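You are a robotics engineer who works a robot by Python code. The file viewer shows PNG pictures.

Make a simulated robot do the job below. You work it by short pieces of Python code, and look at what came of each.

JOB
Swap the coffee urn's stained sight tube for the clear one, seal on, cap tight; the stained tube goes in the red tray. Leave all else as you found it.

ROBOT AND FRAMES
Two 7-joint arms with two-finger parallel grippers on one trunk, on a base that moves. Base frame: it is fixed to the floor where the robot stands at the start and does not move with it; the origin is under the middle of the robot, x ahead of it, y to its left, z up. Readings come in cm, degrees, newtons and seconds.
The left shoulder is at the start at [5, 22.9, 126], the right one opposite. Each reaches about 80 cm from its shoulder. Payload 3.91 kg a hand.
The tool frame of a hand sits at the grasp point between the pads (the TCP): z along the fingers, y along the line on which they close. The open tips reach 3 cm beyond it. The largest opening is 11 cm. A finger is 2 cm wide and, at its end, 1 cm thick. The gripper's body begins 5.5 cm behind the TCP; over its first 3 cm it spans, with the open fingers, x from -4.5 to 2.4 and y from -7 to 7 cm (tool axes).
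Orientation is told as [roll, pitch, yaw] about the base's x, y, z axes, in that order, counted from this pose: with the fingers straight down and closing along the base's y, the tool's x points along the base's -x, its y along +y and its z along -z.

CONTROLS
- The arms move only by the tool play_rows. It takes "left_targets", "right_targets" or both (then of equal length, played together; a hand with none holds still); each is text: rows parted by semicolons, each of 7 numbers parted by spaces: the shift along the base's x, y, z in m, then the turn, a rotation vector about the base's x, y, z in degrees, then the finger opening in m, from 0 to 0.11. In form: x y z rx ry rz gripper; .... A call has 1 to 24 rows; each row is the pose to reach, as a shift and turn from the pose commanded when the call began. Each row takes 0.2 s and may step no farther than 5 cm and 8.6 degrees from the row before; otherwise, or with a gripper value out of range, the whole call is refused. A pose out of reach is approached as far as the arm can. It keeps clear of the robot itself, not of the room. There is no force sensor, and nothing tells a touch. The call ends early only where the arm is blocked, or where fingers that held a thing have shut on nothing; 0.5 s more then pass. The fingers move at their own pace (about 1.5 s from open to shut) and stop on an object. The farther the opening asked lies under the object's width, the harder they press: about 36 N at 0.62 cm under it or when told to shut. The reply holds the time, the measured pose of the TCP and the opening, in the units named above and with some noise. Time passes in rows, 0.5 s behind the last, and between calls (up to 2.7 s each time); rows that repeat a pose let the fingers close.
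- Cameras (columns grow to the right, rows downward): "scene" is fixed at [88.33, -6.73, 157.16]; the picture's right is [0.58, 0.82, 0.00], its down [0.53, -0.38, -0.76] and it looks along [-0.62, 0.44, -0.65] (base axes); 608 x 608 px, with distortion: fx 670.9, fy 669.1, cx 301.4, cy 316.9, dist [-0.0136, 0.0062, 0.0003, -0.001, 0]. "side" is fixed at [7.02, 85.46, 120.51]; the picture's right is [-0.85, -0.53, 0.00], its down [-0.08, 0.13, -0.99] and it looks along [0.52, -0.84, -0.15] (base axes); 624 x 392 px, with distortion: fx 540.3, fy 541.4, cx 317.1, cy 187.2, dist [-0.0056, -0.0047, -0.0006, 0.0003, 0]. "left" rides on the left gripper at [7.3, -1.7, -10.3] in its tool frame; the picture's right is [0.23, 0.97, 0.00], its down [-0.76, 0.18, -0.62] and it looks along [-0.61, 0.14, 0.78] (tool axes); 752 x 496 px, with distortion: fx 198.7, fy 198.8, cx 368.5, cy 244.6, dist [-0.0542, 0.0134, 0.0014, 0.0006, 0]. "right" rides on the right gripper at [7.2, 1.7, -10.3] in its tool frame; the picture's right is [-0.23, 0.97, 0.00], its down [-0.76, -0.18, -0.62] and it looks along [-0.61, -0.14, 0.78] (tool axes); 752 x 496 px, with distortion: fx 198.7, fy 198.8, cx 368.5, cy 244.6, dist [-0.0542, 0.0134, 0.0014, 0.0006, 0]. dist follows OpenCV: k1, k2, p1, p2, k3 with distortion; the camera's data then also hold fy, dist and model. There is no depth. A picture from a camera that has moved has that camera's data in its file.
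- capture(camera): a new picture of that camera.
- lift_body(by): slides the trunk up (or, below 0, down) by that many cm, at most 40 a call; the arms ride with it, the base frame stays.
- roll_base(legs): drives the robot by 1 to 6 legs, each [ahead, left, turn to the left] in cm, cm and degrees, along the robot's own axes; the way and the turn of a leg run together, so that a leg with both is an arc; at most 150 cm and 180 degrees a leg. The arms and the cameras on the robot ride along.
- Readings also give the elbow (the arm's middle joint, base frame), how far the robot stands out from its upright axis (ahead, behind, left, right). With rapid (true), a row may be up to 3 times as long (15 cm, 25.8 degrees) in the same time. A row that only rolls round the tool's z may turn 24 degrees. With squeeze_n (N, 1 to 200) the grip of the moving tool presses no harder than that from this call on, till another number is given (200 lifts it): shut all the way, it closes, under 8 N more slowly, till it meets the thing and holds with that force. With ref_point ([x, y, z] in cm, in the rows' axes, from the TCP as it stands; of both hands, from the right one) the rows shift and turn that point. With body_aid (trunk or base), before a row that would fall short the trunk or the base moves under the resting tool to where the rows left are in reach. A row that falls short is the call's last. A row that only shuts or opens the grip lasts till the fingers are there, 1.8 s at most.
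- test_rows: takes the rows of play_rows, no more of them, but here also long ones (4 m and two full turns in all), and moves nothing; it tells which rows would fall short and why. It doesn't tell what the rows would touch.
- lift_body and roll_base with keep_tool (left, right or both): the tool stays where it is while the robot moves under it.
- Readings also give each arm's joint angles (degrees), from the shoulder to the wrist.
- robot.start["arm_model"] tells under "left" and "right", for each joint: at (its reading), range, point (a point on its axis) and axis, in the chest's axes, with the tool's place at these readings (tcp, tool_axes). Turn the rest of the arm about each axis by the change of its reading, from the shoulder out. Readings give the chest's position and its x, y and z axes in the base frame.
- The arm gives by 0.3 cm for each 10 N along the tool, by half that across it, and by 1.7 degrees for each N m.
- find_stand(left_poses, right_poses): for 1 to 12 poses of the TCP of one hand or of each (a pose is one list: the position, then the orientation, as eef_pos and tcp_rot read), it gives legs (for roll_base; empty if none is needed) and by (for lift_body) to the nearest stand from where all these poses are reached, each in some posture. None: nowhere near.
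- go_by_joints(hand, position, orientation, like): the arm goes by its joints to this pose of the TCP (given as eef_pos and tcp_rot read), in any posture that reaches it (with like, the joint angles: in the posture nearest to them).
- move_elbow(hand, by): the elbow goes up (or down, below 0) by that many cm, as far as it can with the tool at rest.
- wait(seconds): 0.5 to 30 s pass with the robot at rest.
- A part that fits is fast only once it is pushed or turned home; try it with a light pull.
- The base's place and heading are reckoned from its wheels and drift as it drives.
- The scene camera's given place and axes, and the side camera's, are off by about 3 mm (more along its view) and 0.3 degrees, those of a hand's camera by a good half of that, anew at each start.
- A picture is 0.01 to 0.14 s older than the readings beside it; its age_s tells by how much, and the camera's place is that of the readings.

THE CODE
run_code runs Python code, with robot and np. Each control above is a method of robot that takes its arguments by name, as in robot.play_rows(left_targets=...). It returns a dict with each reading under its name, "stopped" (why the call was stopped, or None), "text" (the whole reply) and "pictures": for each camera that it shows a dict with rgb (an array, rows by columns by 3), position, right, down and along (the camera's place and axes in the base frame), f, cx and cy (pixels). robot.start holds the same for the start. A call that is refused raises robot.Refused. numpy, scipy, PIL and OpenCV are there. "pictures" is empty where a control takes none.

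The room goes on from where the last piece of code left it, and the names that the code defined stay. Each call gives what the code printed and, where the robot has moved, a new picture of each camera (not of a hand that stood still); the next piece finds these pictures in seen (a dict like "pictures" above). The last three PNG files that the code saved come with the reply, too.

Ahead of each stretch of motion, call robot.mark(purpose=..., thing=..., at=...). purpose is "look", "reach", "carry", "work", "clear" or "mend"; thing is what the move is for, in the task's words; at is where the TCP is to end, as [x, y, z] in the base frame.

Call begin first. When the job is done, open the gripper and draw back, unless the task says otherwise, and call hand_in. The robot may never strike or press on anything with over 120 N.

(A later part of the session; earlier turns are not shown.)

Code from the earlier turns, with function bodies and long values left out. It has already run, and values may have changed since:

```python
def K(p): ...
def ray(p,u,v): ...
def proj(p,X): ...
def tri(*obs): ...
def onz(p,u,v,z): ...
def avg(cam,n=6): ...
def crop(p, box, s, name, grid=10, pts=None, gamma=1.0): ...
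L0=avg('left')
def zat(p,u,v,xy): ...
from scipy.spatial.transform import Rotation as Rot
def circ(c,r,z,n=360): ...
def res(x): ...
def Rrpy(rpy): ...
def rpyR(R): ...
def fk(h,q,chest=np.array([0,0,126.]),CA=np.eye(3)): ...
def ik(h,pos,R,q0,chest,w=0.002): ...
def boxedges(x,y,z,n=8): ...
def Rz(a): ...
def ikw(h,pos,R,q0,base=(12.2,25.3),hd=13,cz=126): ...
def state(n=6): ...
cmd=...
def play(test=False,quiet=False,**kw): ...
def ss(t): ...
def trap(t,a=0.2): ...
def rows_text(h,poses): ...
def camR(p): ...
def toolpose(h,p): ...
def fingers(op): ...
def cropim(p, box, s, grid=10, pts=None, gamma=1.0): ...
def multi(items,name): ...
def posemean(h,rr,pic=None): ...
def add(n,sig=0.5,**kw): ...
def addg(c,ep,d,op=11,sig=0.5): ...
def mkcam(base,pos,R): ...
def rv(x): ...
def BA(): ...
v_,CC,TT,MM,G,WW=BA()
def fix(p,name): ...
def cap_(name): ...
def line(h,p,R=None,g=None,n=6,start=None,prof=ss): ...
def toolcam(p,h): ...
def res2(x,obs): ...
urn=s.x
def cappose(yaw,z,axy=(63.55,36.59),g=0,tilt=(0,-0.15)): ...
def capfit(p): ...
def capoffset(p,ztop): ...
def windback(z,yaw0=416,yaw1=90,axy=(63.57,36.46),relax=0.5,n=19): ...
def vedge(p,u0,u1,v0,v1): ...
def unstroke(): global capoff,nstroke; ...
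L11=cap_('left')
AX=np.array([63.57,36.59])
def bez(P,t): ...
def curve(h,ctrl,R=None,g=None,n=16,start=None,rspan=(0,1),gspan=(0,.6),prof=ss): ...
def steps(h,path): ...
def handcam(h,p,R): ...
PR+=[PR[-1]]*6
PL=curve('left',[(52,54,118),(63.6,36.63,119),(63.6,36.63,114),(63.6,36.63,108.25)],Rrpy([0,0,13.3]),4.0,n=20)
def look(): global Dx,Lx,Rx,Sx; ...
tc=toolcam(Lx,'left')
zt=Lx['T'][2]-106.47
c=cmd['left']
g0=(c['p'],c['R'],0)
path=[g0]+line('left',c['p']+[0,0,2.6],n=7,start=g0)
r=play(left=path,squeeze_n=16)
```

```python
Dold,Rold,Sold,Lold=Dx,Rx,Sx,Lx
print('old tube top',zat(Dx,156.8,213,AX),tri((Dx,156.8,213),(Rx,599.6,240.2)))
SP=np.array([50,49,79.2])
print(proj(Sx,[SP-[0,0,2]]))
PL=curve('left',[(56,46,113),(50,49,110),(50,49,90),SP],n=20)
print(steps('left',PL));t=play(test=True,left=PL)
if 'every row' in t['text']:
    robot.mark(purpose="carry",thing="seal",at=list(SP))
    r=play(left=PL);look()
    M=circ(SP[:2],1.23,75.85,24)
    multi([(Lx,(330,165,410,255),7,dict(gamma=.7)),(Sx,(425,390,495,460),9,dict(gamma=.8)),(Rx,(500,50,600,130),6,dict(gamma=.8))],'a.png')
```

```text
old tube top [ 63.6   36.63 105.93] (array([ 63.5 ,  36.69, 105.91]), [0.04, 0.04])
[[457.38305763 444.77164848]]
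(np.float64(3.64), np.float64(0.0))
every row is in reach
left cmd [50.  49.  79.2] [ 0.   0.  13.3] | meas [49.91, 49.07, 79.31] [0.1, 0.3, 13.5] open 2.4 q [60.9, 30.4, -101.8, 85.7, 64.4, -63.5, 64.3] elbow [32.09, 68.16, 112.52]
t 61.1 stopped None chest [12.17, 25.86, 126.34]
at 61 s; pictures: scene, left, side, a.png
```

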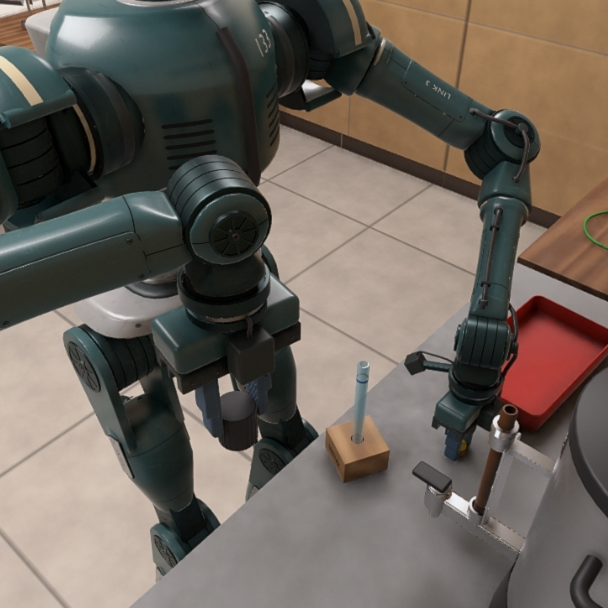

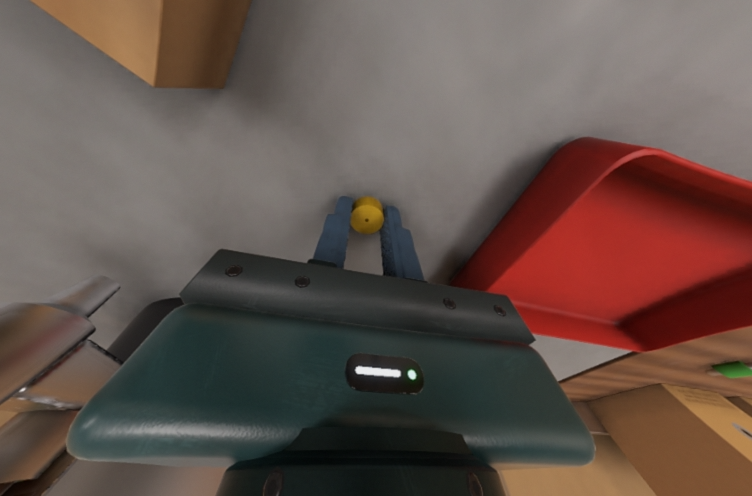

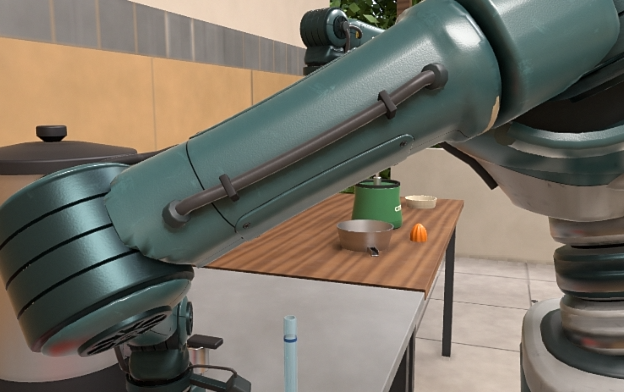

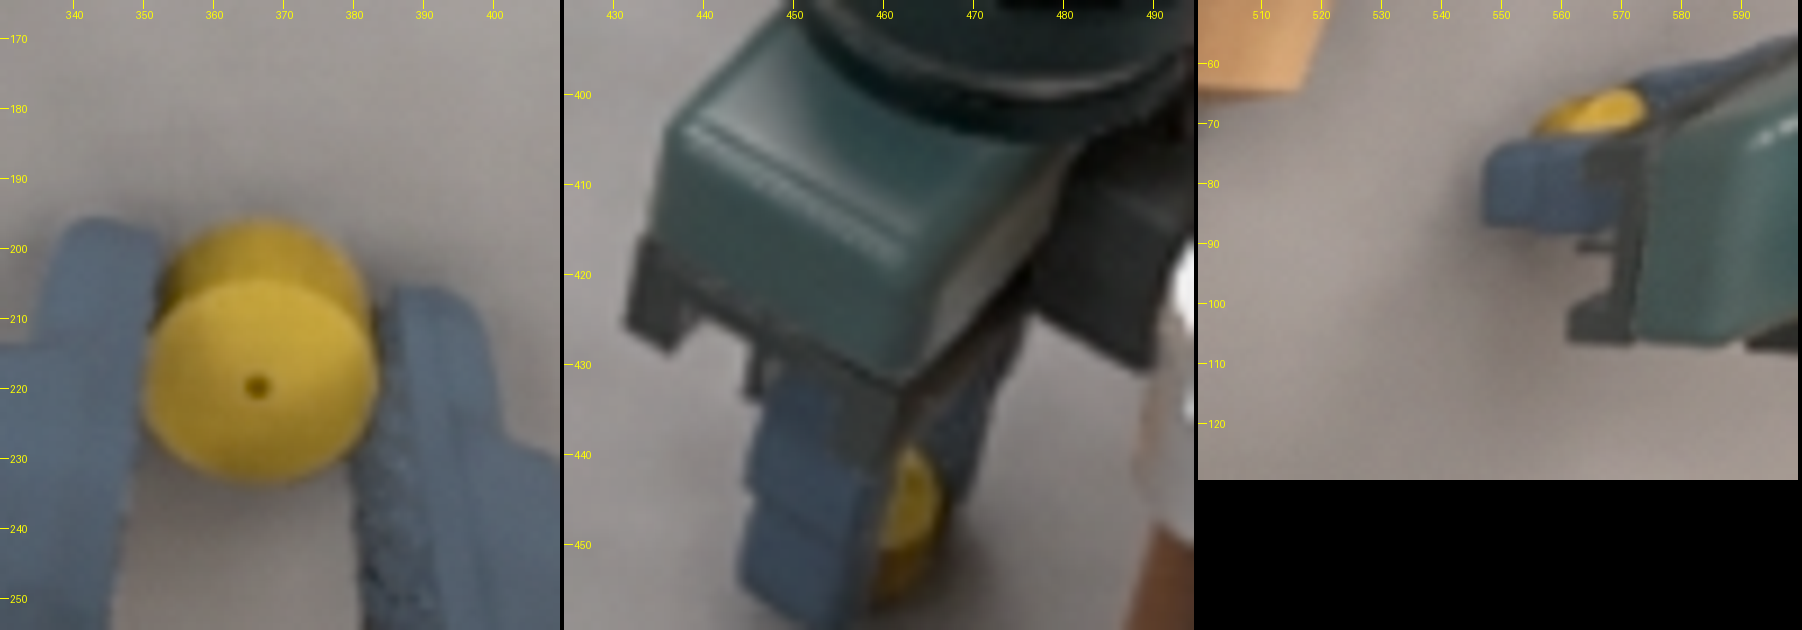

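```python
print('block corner',zat(Lx,223,88.3,WW['c'][:2]),zat(Lx,154,86.5,WW['c'][:2]),'TCP',Lx['T'].round(2))
seal_tab=dict(cmd['left'])
phi=-60;dv=np.array([np.cos(np.radians(phi)),np.sin(np.radians(phi)),0]);Rside=Rrpy([0,-90,phi])
AX=np.array([63.56,36.62])
G1=np.array([*AX,105.1])-2.0*dv
c=cmd['left'];o=(c['p'],c['R'],4.0)
PL=[o]+curve('left',[(50,49,96),G1-16*dv+[0,0,1],G1-8*dv+[0,0,.5],G1-3*dv+[0,0,.2],G1],Rside,4.0,n=23,start=o,rspan=(0.15,0.85))
print(steps('left',PL));print(np.array([p[0] for p in PL]).round(1));t=play(test=True,left=PL)
q=r['left_joint angles']
for p,R,g in PL[::2]+[(G1+[0,0,z],Rside,0) for z in (0,5,10,15,19)]:
    q,e,el=ikw('left',p,R,q,(12.2,25.8),13.35,126.4);print(q,e,el)
```

```text
block corner [46.5  38.33 75.82] [46.51 38.33 80.34] TCP [49.84 49.15 79.36]
(np.float64(3.03), np.float64(9.18))
[[ 50.   49.   79.2]
 [ 50.   49.   79.7]
 [ 50.   49.   81. ]
 [ 50.1  49.1  83. ]
 [ 50.3  49.1  85.5]
 [ 50.6  49.3  88.3]
 [ 51.1  49.4  91.3]
 [ 51.7  49.4  94.3]
 [ 52.6  49.3  97. ]
 [ 53.5  49.   99.3]
 [ 54.6  48.5 101.3]
 [ 55.7  47.7 102.8]
 [ 56.8  46.7 103.9]
 [ 57.8  45.6 104.6]
 [ 58.8  44.4 105. ]
 [ 59.6  43.2 105.2]
 [ 60.4  42.  105.3]
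 [ 61.   41.  105.3]
 [ 61.5  40.2 105.2]
 [ 61.9  39.5 105.2]
 [ 62.2  39.  105.1]
 [ 62.4  38.6 105.1]
 [ 62.5  38.4 105.1]
 [ 62.6  38.4 105.1]]
every row is in reach
[  61.   30. -102.   86.   64.  -63.   64.] 0.0 [ 32.  68. 112.]
[  63.   31. -101.   89.   65.  -65.   65.] 0.0 [ 32.  69. 113.]
[  67.   34. -100.   95.   68.  -70.   66.] 0.0 [ 32.  70. 116.]
[ 72.  40. -97. 104.  68. -70.  64.] 0.0 [ 31.  73. 118.]
[ 75.  47. -94. 113.  65. -62.  58.] 0.0 [ 28.  75. 120.]
[ 75.  53. -91. 117.  63. -49.  48.] 0.0 [ 25.  77. 121.]
[ 73.  55. -90. 115.  62. -32.  36.] 0.0 [ 24.  77. 121.]
[  78.   52. -100.  110.   68.   -8.   21.] 0.0 [ 26.  77. 122.]
[  82.   45. -113.  100.   54.   18.   29.] 0.0 [ 29.  75. 123.]
[  79.   40. -113.   92.   49.   31.   28.] 0.0 [ 31.  73. 121.]
[  78.   37. -112.   88.   48.   34.   27.] 0.0 [ 32.  72. 120.]
[  78.   36. -112.   88.   48.   33.   27.] 0.0 [ 33.  71. 120.]
[  78.   36. -112.   88.   48.   33.   27.] 0.0 [ 33.  71. 120.]
[  84.   38. -111.   93.   49.   29.   30.] 0.0 [ 32.  72. 123.]
[  91.   40. -111.   98.   50.   26.   35.] 0.0 [ 32.  73. 126.]
[  98.   41. -112.  100.   50.   24.   40.] 0.0 [ 31.  73. 129.]
[ 105.   41. -114.  101.   50.   23.   46.] 0.0 [ 31.  73. 132.]
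at 61 s; pictures: scene, side
```

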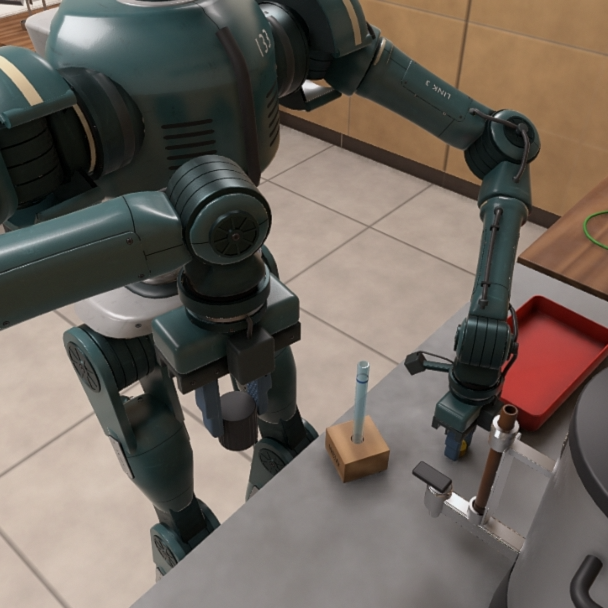

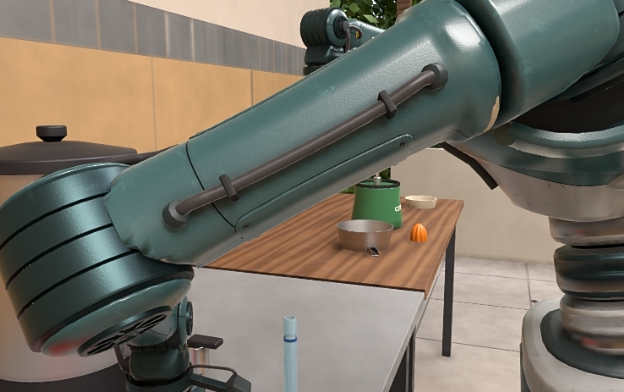

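```python
def handpts(h,g):
    g=max(g,1.5);cm=MM[h][0]+np.array([1.0,0,-1.2])
    P=[boxedges((-1,1),(g/2,g/2+1.0),(0,3),3),boxedges((-1,1),(-g/2,-g/2-1.0),(0,3),3),boxedges((-1,1),(-g/2-1.6,g/2+1.6),(-5.5,0),2),
       boxedges((-2.4,2.4),(-5.3,5.3),(-5.5,-10.5),6),boxedges((-4.5,-2.4),(-1.5,1.5),(-5.8,-10),3),cm+boxedges((-2.2,2.2),(-2,2),(-2.2,2.2),3),circ((0,0),4,-13,12),circ((0,0),5,-19,12),circ((0,0),3,-23,8)]
    return np.concatenate(P)
def dcyl(X,c,rad,z0,z1):
    a=np.linalg.norm(X[:,:2]-c,axis=1)-rad;b=np.maximum(z0-X[:,2],X[:,2]-z1)
    return (np.hypot(np.maximum(a,0),np.maximum(b,0))+np.minimum(np.maximum(a,b),0)).min()
def clear(h,path,extra=None,g=None):
    o={}
    for i,(p,R,gg) in enumerate(path):
        H=handpts(h,gg if g is None else g)
        if extra is not None:H=np.r_[H,extra]
        X=H@R.T+p
        d=dict(urn=dcyl(X,urn[:2],11.75,75,113.7),knob=dcyl(X,urn[:2],7,75,117.5),spare=dcyl(X,WW['tube'][:2],.8,80,95.6),block=dcyl(X,WW['tube'][:2],5,75,80.4),gauge=dcyl(X,AX,1.3,85,103.7),tube=dcyl(X,AX,.8,103,106),tap=dcyl(X,(57.2,35),3,80,90),handle=min(dcyl(X,(77,54.5),5.5,106,110),dcyl(X,(84,27),5.5,106,110)),table=X[:,2].min()-75.8)
        for k,v in d.items():
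            if k not in o or v<o[k][0]:o[k]=(round(float(v),1),i)
    return o
c=cmd['left'];p=c['p']-[0,0,.15];o=(p,c['R'],4.0)
PL=[(p,c['R'],0),o]+curve('left',[(50,49,96),G1-16*dv+[0,0,1],G1-8*dv+[0,0,.5],G1-3*dv+[0,0,.2],G1],Rside,4.0,n=22,start=o,rspan=(0.07,0.87))
print(steps('left',PL),clear('left',PL))
if min(v[0] for k,v in clear('left',PL).items() if k!='table')>0.6 and steps('left',PL)[1]<8.6:
    robot.mark(purpose="reach",thing="stained sight tube",at=list(G1))
    r=play(left=PL);look()
    tc=toolcam(Lx,'left')
    multi([(Lx,(310,100,430,260),5,dict(gamma=.7,pts=proj(tc,[[x,0,2] for x in np.arange(-.8,10,.8)]))),(Sx,(470,365,550,465),7,dict(gamma=.8)),(Rx,(550,185,650,275),6,dict(gamma=.8))],'a.png')
```

```text
(np.float64(3.19), np.float64(8.4)) {'urn': (2.6, 23), 'knob': (7.3, 23), 'spare': (6.7, 2), 'block': (6.4, 0), 'gauge': (0.8, 20), 'tube': (1.2, 19), 'tap': (7.1, 3), 'handle': (9.8, 23), 'table': (0.2, 0)}
code37:25: UserWarning: Gimbal lock detected. Setting third angle to zero since it is not possible to uniquely determine all angles.
  r=play(left=PL);look()
left cmd [ 62.56  38.35 105.1 ] [-60. -90.   0.] | meas [62.56, 38.46, 105.09] [59.2, -89.9, -118.9] open 3.98 q [84.5, 32.9, -122.5, 87.8, 60.3, 38.3, 20.4] elbow [34.23, 70.54, 122.74]
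t 66.5 stopped None chest [12.16, 25.86, 126.36]
at 67 s; pictures: scene, left, side, a.png
```

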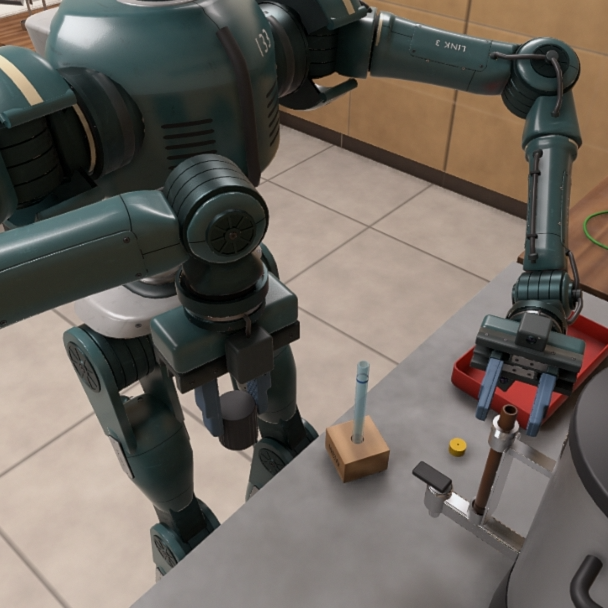

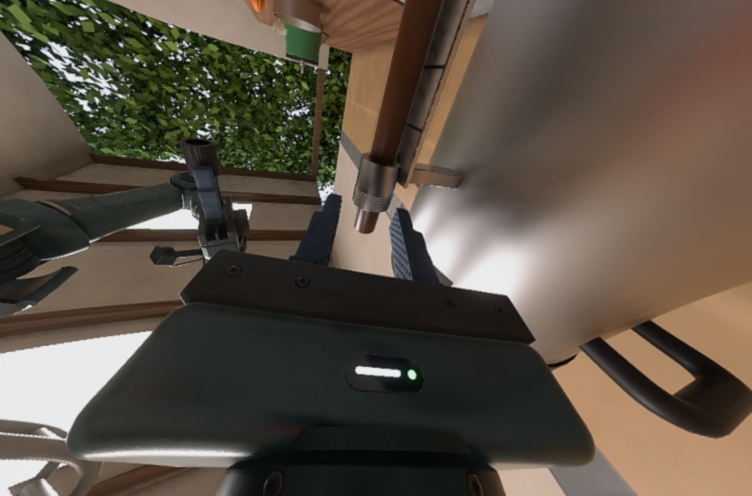

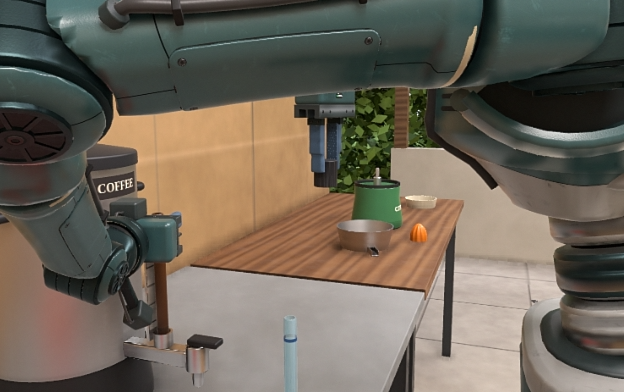

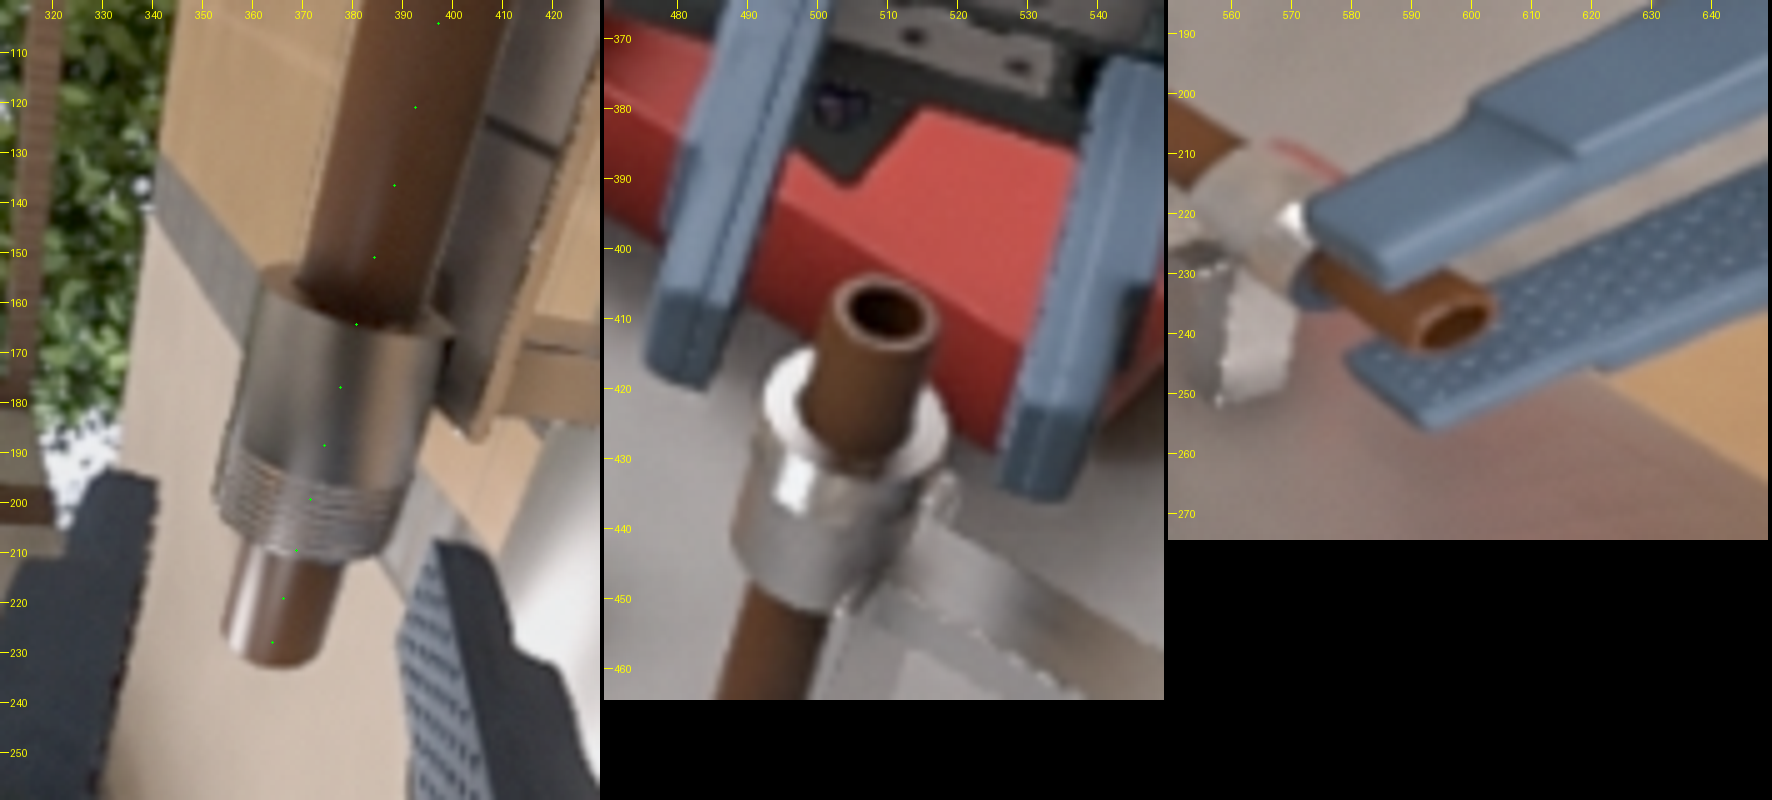

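```python
import warnings;warnings.filterwarnings('ignore')
Lside,Sseal=Lx,Sx
c=cmd['left'];g0=(c['p'],c['R'],0)
path=[g0]+line('left',c['p']+[0,-0.03,4],n=8,start=g0)
robot.mark(purpose="work",thing="stained sight tube",at=list(c['p']+[0,0,19]))
r=play(left=path,squeeze_n=24);look()
multi([(Lx,(310,60,430,260),4,dict(gamma=.7,pts=proj(tc,[[x,0,2] for x in np.arange(-.8,10,.8)]))),(Sx,(455,460,515,535),10,dict(gamma=.8)),(Dx,(135,290,190,360),10,dict(gamma=.8))],'a.png')
```

```text
left cmd [ 62.56  38.32 109.1 ] [-60. -90.   0.] | meas [62.55, 38.44, 109.12] [44.5, -89.9, -104.2] open 1.49 q [90.7, 34.8, -123.1, 92.9, 62.5, 35.5, 21.9] elbow [33.63, 71.08, 125.45]
t 69.7 stopped None chest [12.16, 25.71, 126.04]
at 70 s; pictures: scene, left, side, a.png
```

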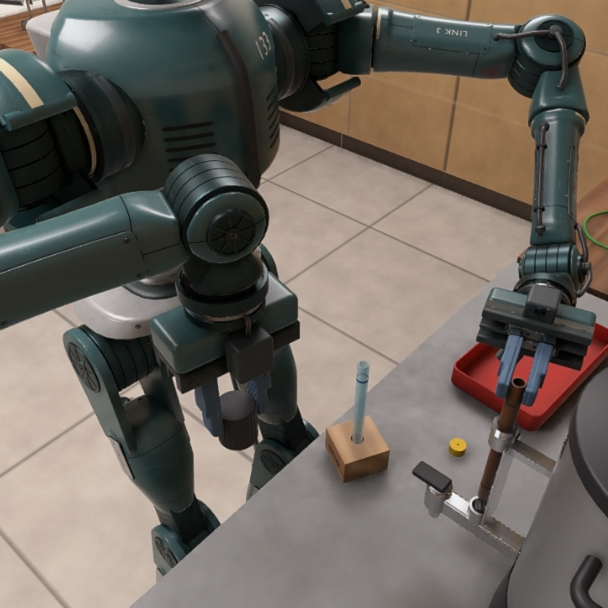

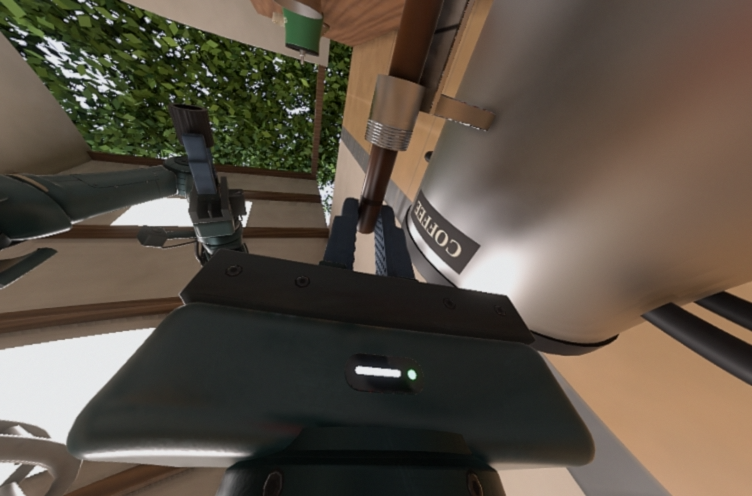

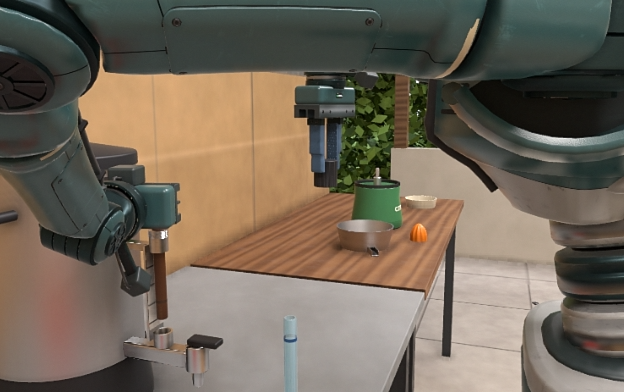

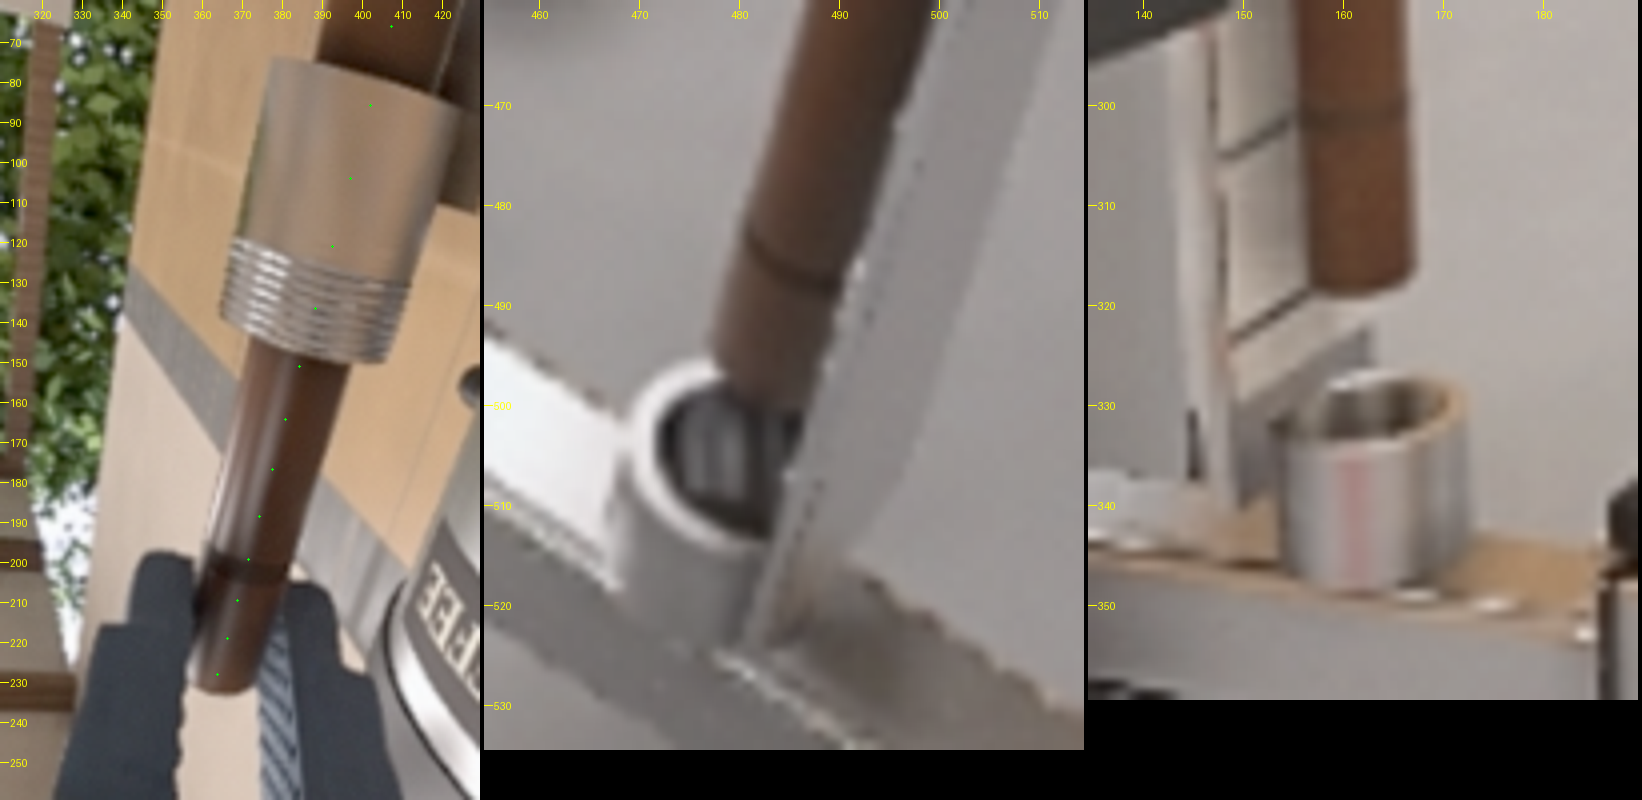

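```python
print('bottom',zat(Dx,162,317.3,AX))
c=cmd['left'];top=c['p']+[0,0,14.8]
P1=line('left',top,n=14,prof=lambda t:trap(t,.25))
TR=np.array([45.95,64.0,79.7]);Rtray=Rrpy([0,0,-79.5])
P2=curve('left',[top+[-6,11,0.5],(46,64,112),(45.95,64,92),TR],Rtray,n=24,start=P1[-1],rspan=(0.05,0.72))
tubepts=np.array([[x,0,2] for x in np.linspace(-.8,18,12)])
print(steps('left',P1+P2),clear('left',P1),clear('left',P2,tubepts),sep='\n')
print((P2[-1][0]+tubepts[[0,-1]]@Rtray.T).round(1))
t=play(test=True,left=(P1+P2)[1::2])
if 'every row' in t['text'] and steps('left',P1+P2)[1]<8.6 and steps('left',P1+P2)[0]<5:
    robot.mark(purpose="work",thing="stained sight tube",at=list(top))
    r=play(left=P1);look();Dempty,Sempty,Rempty=Dx,Sx,Rx
    multi([(Sx,(475,365,545,460),8,dict(gamma=.8)),(Dx,(130,175,190,260),8,dict(gamma=.8)),(Rx,(540,185,640,275),7,dict(gamma=.8))],'a.png')
```

```text
bottom [63.56 36.62 91.11]
(np.float64(3.99), np.float64(7.6))
{'urn': (3.8, 0), 'knob': (8.6, 8), 'spare': (14.8, 0), 'block': (21.0, 0), 'gauge': (4.6, 0), 'tube': (2.3, 0), 'tap': (11.2, 0), 'handle': (9.8, 3), 'table': (22.9, 0)}
{'urn': (5.8, 0), 'knob': (10.2, 0), 'spare': (21.0, 4), 'block': (19.3, 23), 'gauge': (2.2, 1), 'tube': (-0.1, 0), 'tap': (16.2, 2), 'handle': (14.4, 4), 'table': (0.9, 23)}
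[[46.1 63.2 77.7]
 [42.7 81.7 77.7]]
every row is in reach
left cmd [ 62.56  38.32 123.9 ] [-60. -90.   0.] | meas [62.48, 38.24, 123.86] [33.7, -89.9, -93.7] open 1.49 q [111.0, 38.5, -122.5, 101.7, 62.7, 27.0, 37.1] elbow [30.86, 72.45, 134.5]
t 72.8 stopped None chest [12.22, 25.73, 126.25]
at 73 s; pictures: scene, left, side, a.png
```

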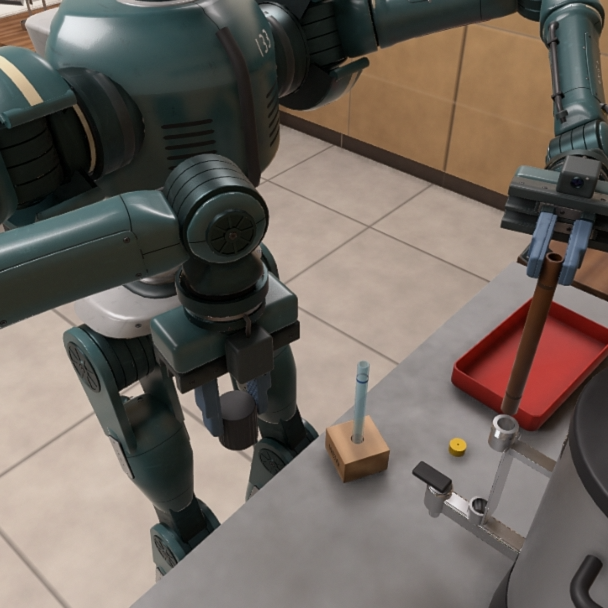

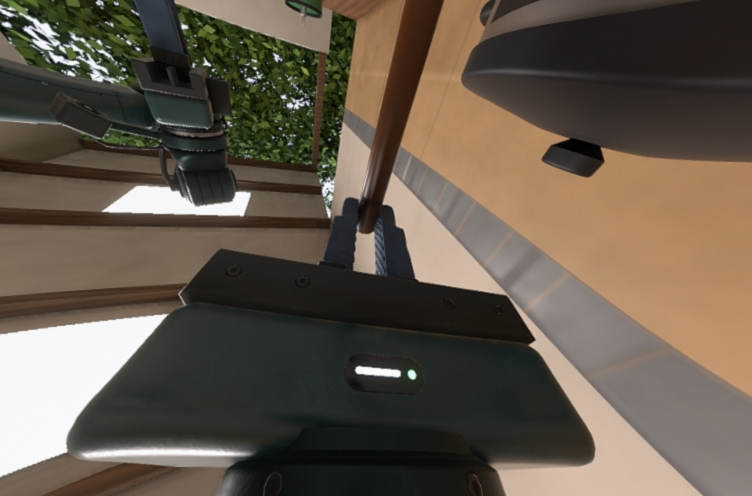

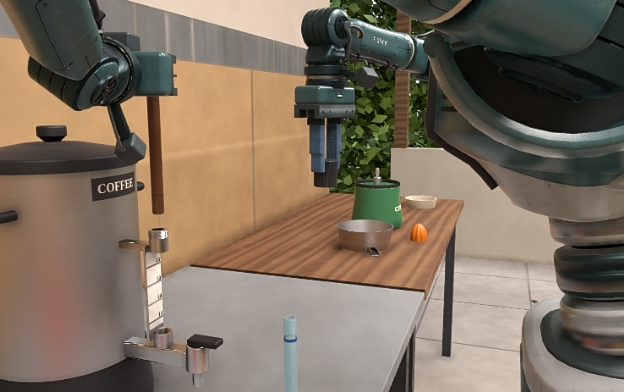

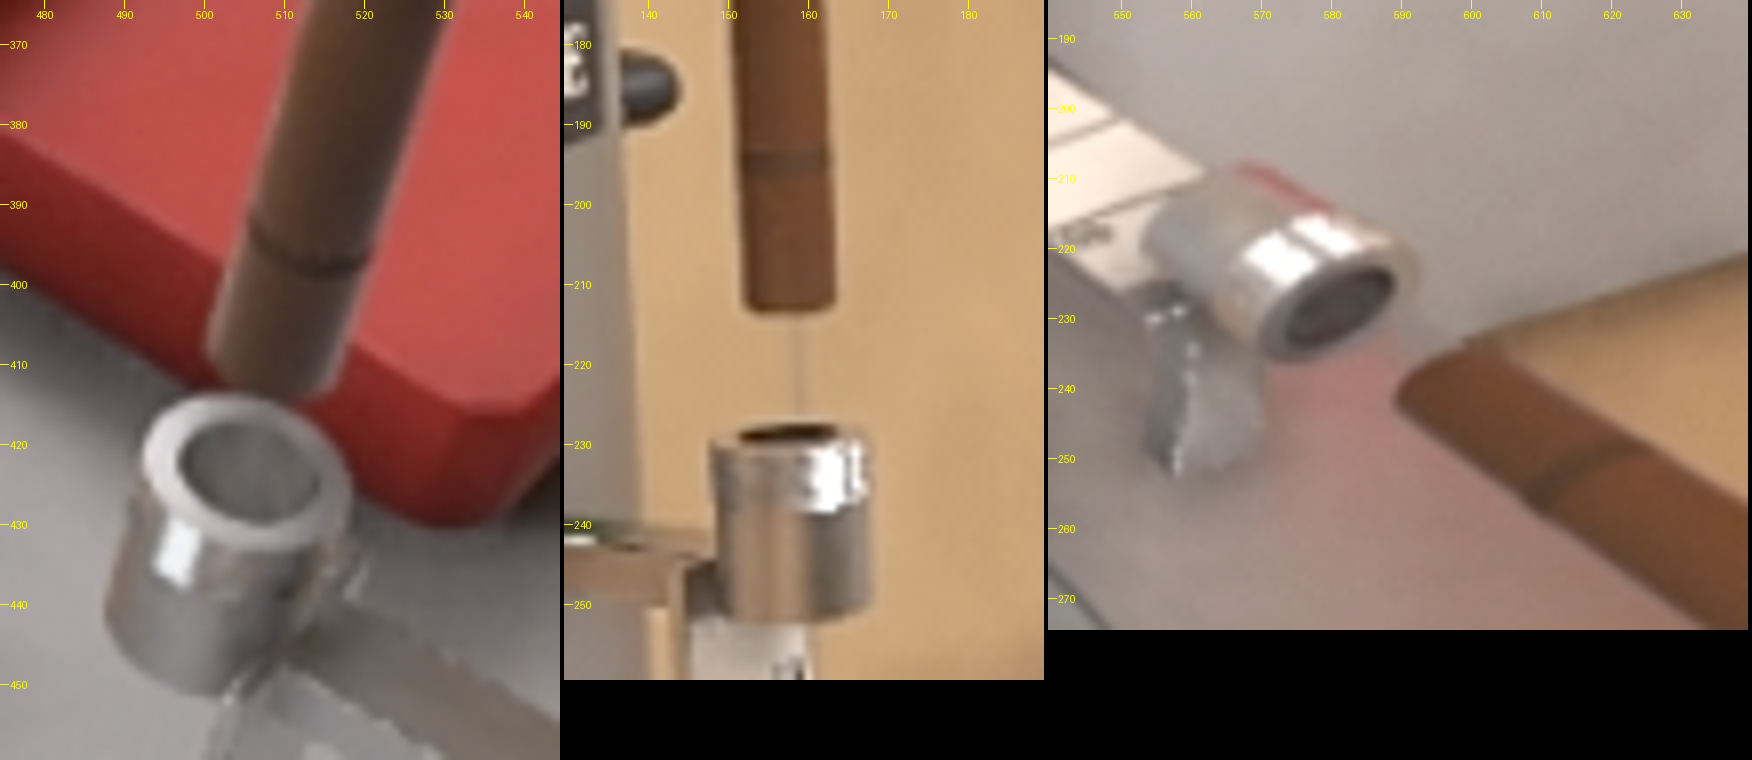

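```python
TR=np.array([45.95,64.0,79.55])
P2=curve('left',[top+[-6,11,0.5],(46,64,112),(45.95,64,92),TR],Rtray,n=24,rspan=(0.05,0.72))
robot.mark(purpose="carry",thing="stained sight tube",at=list(TR))
r=play(left=P2);look()
tc=toolcam(Lx,'left')
multi([(Sx,(440,270,608,440),5,dict(gamma=.8)),(Lx,(300,0,480,260),3,dict(gamma=.7,pts=proj(tc,[[x,0,2] for x in np.arange(-.8,10,.8)])))],'a.png')
```

```text
left cmd [45.95 64.   79.55] [  0.   -0.  -79.5] | meas [45.92, 64.0, 79.5] [0.1, -0.2, -79.7] open 1.49 q [74.1, 47.2, -122.1, 88.0, -102.8, 46.4, 136.2] elbow [27.2, 75.07, 119.43]
t 77.9 stopped None chest [12.12, 25.74, 126.58]
at 78 s; pictures: scene, left, side, a.png
```

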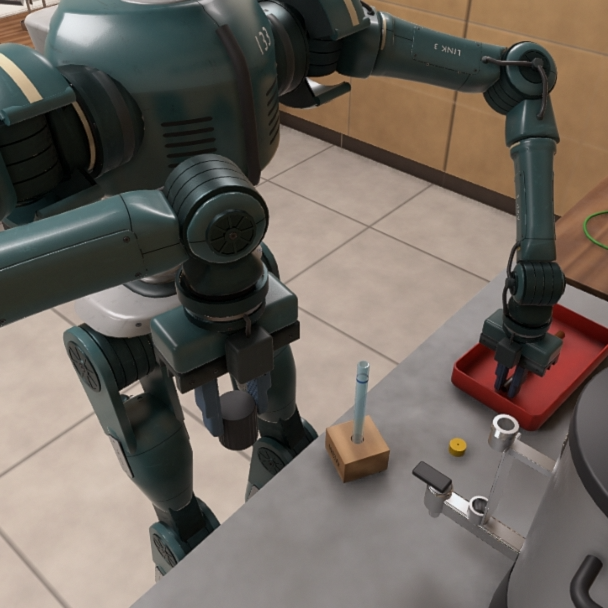

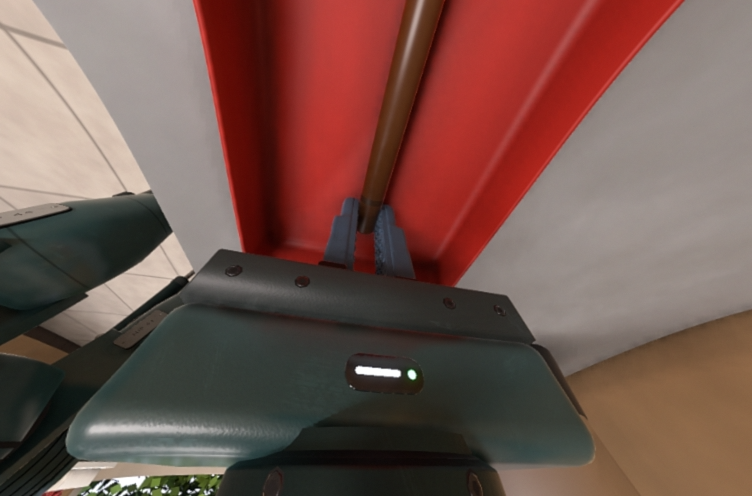

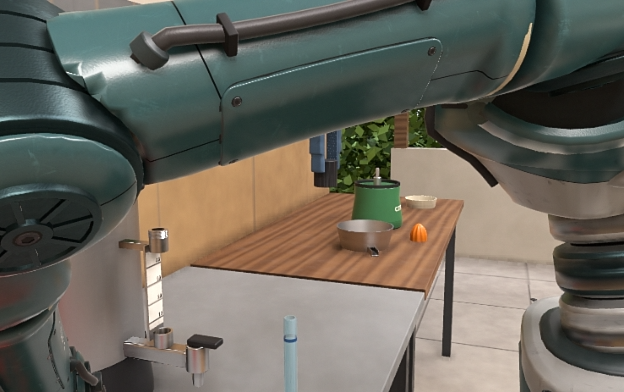

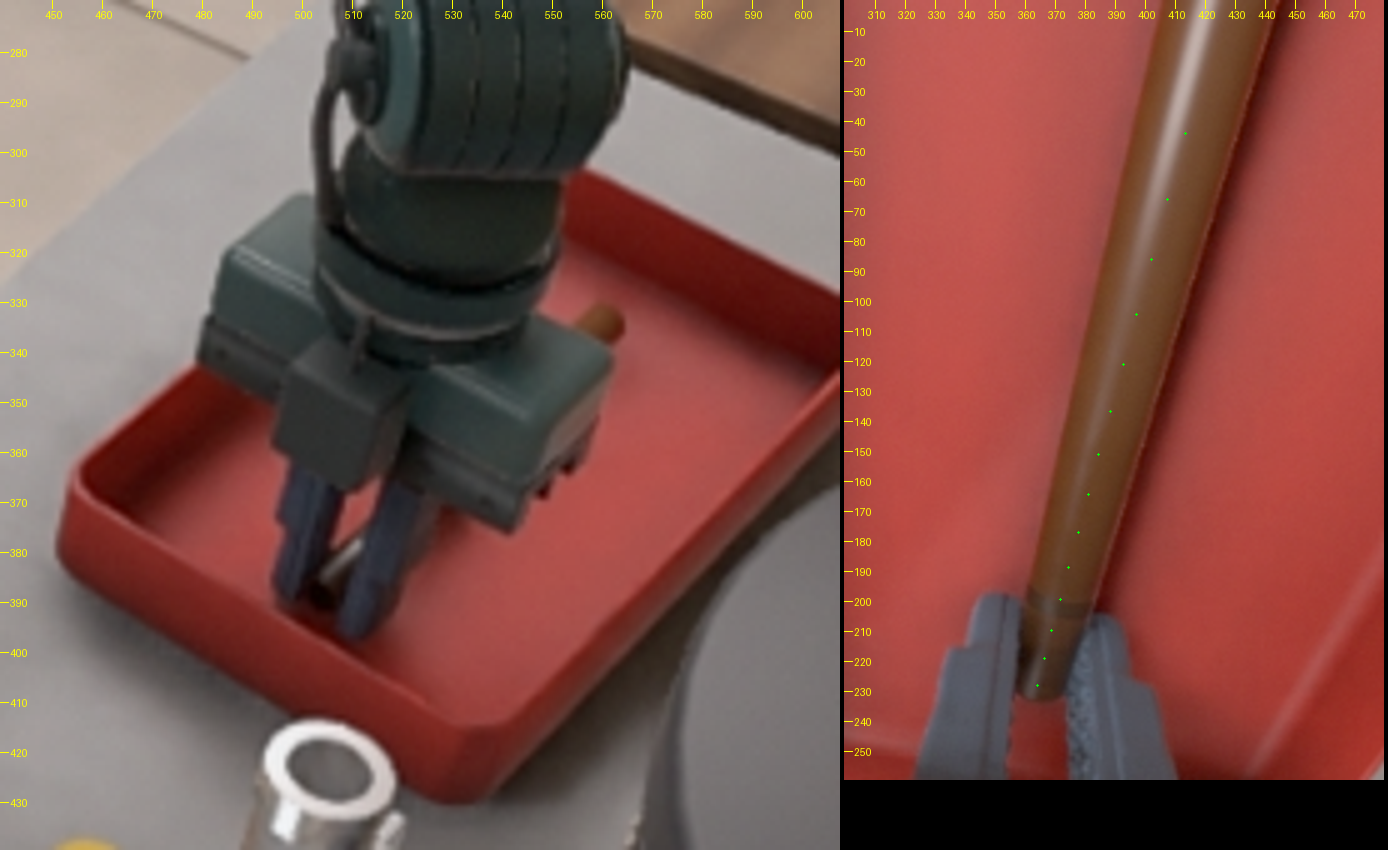

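```python
c=cmd['left'];p=c['p']-[0,0,.3];o=(p,c['R'],3.4)
G2=np.array([42.38,35.80,96.7])
PL=[(p,c['R'],0),o];n=22
for i in range(1,n+1):
    t=i/n
    PL.append((bez([p,p+[0,0,22],(44.5,52,108),(*G2[:2],108),(*G2[:2],103),G2],ss(t)),Rrpy([0,0,-79.5-267.2*trap((t-.14)/.72,.2)]),3.4))
print(steps('left',PL),clear('left',PL));print(np.array([p[0] for p in PL]).round(1)[[3,4,5,6,-6,-5,-4,-3,-2,-1]])
t=play(test=True,left=PL)
if 'every row' in t['text'] and clear('left',PL)['spare'][0]>0.7:
    robot.mark(purpose="carry",thing="stained sight tube",at=list(p))
    r=play(left=PL[:2])
    robot.mark(purpose="reach",thing="clear sight tube",at=list(G2))
    r=play(left=PL[2:],rapid=True);look()
    tc=toolcam(Lx,'left');zt=Lx['T'][2]-95.55
    multi([(tc,(330,130,410,255),7,dict(gamma=.9,pts=proj(tc,np.r_[circ((0,0),.76,zt,20),circ((0,0),.76,zt+15.2,12)]))),(Dx,(260,290,320,392),8,dict(gamma=.8))],'a.png')
```

```text
(np.float64(3.85), np.float64(21.09)) {'urn': (14.4, 12), 'knob': (19.1, 12), 'spare': (0.9, 23), 'block': (13.3, 23), 'gauge': (14.6, 12), 'tube': (13.4, 12), 'tap': (11.0, 23), 'handle': (16.6, 10), 'table': (0.5, 1)}
[[ 45.9  63.9  81.7]
 [ 45.9  63.7  84.4]
 [ 45.8  63.1  87.7]
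 [ 45.7  62.1  91.3]
 [ 42.4  36.1 100.5]
 [ 42.4  35.9  99.3]
 [ 42.4  35.8  98.3]
 [ 42.4  35.8  97.4]
 [ 42.4  35.8  96.9]
 [ 42.4  35.8  96.7]]
every row is in reach
left cmd [45.95 64.   79.25] [  0.   -0.  -79.5] | meas [46.06, 64.04, 79.43] [0.1, -0.1, -79.7] open 3.36 q [73.9, 47.0, -122.1, 87.7, -102.8, 46.3, 136.1] elbow [27.4, 75.34, 119.34]
t 78.6 stopped None chest [12.12, 25.72, 126.59]
left cmd [42.38 35.8  96.7 ] [ 0.   0.  13.3] | meas [42.49, 35.7, 96.73] [0.2, -0.1, 13.2] open 3.39 q [94.0, 16.9, -114.6, 117.6, -97.8, 67.7, -78.8] elbow [39.31, 63.39, 127.44]
t 83.4 stopped None chest [12.13, 25.82, 126.11]
at 83 s; pictures: scene, left, side, a.png
```

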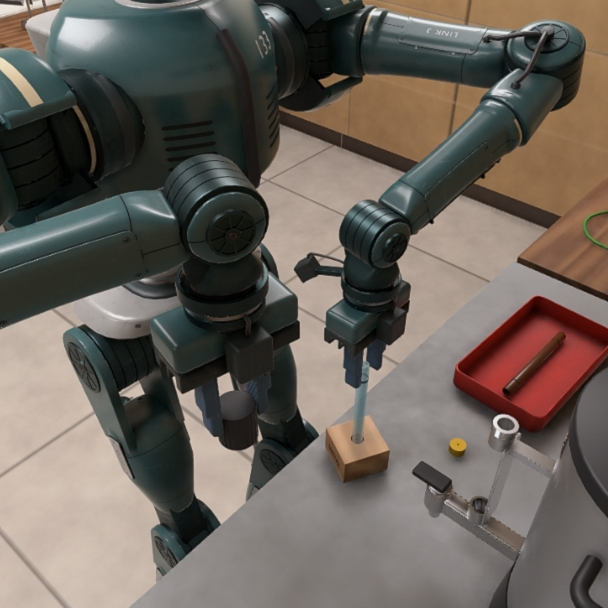

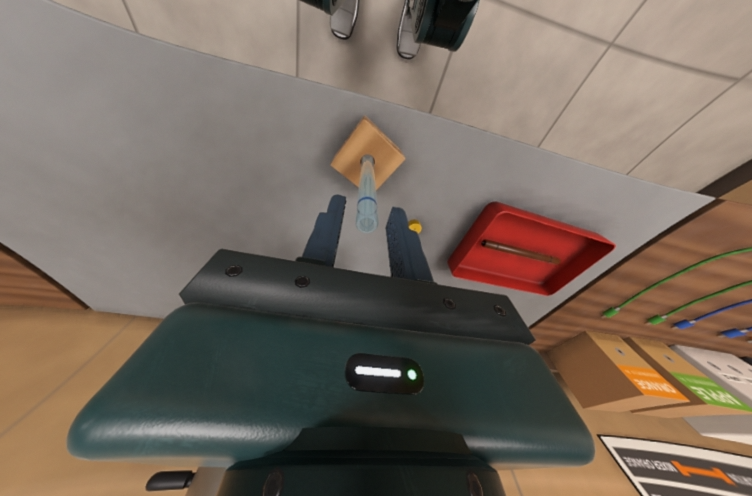

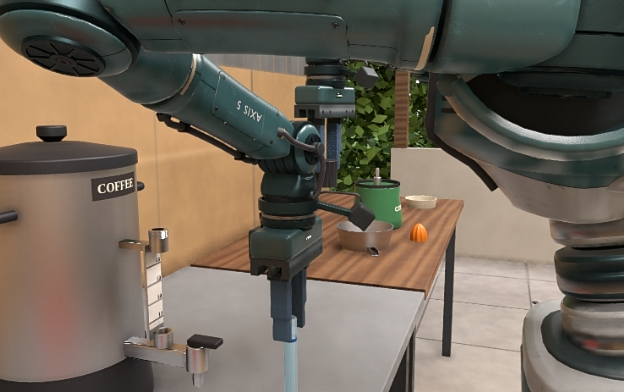

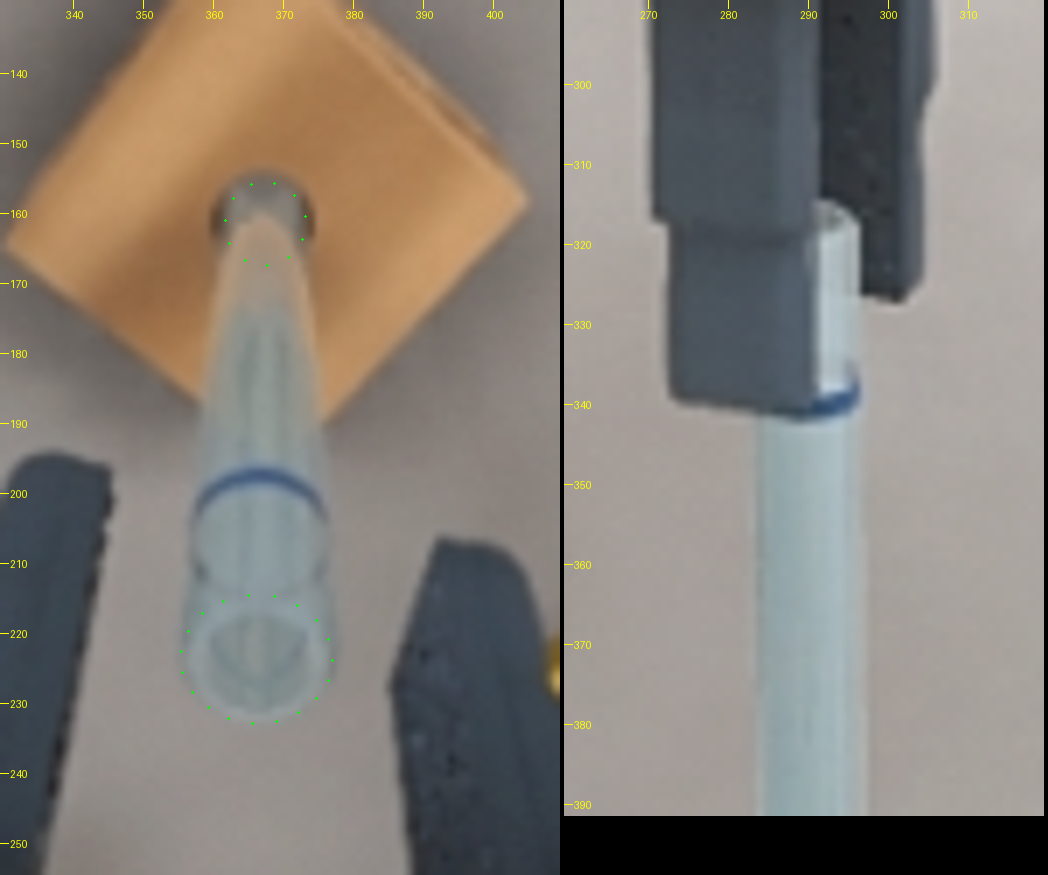

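```python
c=cmd['left'];g0=(c['p'],c['R'],0)
H1=np.array([63.56,36.62,124.9])
P1=[g0]+line('left',c['p']+[0,0,6],n=8,start=g0)
P2=curve('left',[c['p']+[0,0,24],(52,36.2,128),(63.56,36.62,127.5),H1],n=20,start=P1[-1])
newpts=np.array([[0,0,z] for z in np.linspace(1,20,12)])
print(steps('left',P1+P2),clear('left',P2,newpts))
t=play(test=True,left=P1[-2:]+P2)
robot.mark(purpose="carry",thing="clear sight tube",at=list(H1))
r=play(left=P1,squeeze_n=26);look()
multi([(Sx,(315,300,410,490),5,dict(gamma=.9)),(Dx,(260,250,320,392),6,dict(gamma=.8)),(Lx,(330,130,410,255),6,dict(gamma=.9))],'a.png')
```

```text
(np.float64(3.16), np.float64(0.0)) {'urn': (5.7, 19), 'knob': (10.5, 19), 'spare': (-0.8, 0), 'block': (2.8, 0), 'gauge': (1.2, 19), 'tube': (-0.8, 18), 'tap': (10.8, 4), 'handle': (16.9, 19), 'table': (7.4, 0)}
every row is in reach
left cmd [ 42.38  35.8  102.7 ] [ 0.   0.  13.3] | meas [42.45, 35.87, 102.75] [0.2, 0.0, 13.2] open 1.48 q [100.0, 19.2, -108.3, 120.5, -89.3, 72.6, -80.4] elbow [38.65, 63.99, 130.67]
t 86.5 stopped None chest [12.13, 25.82, 126.11]
at 87 s; pictures: scene, left, side, a.png
```

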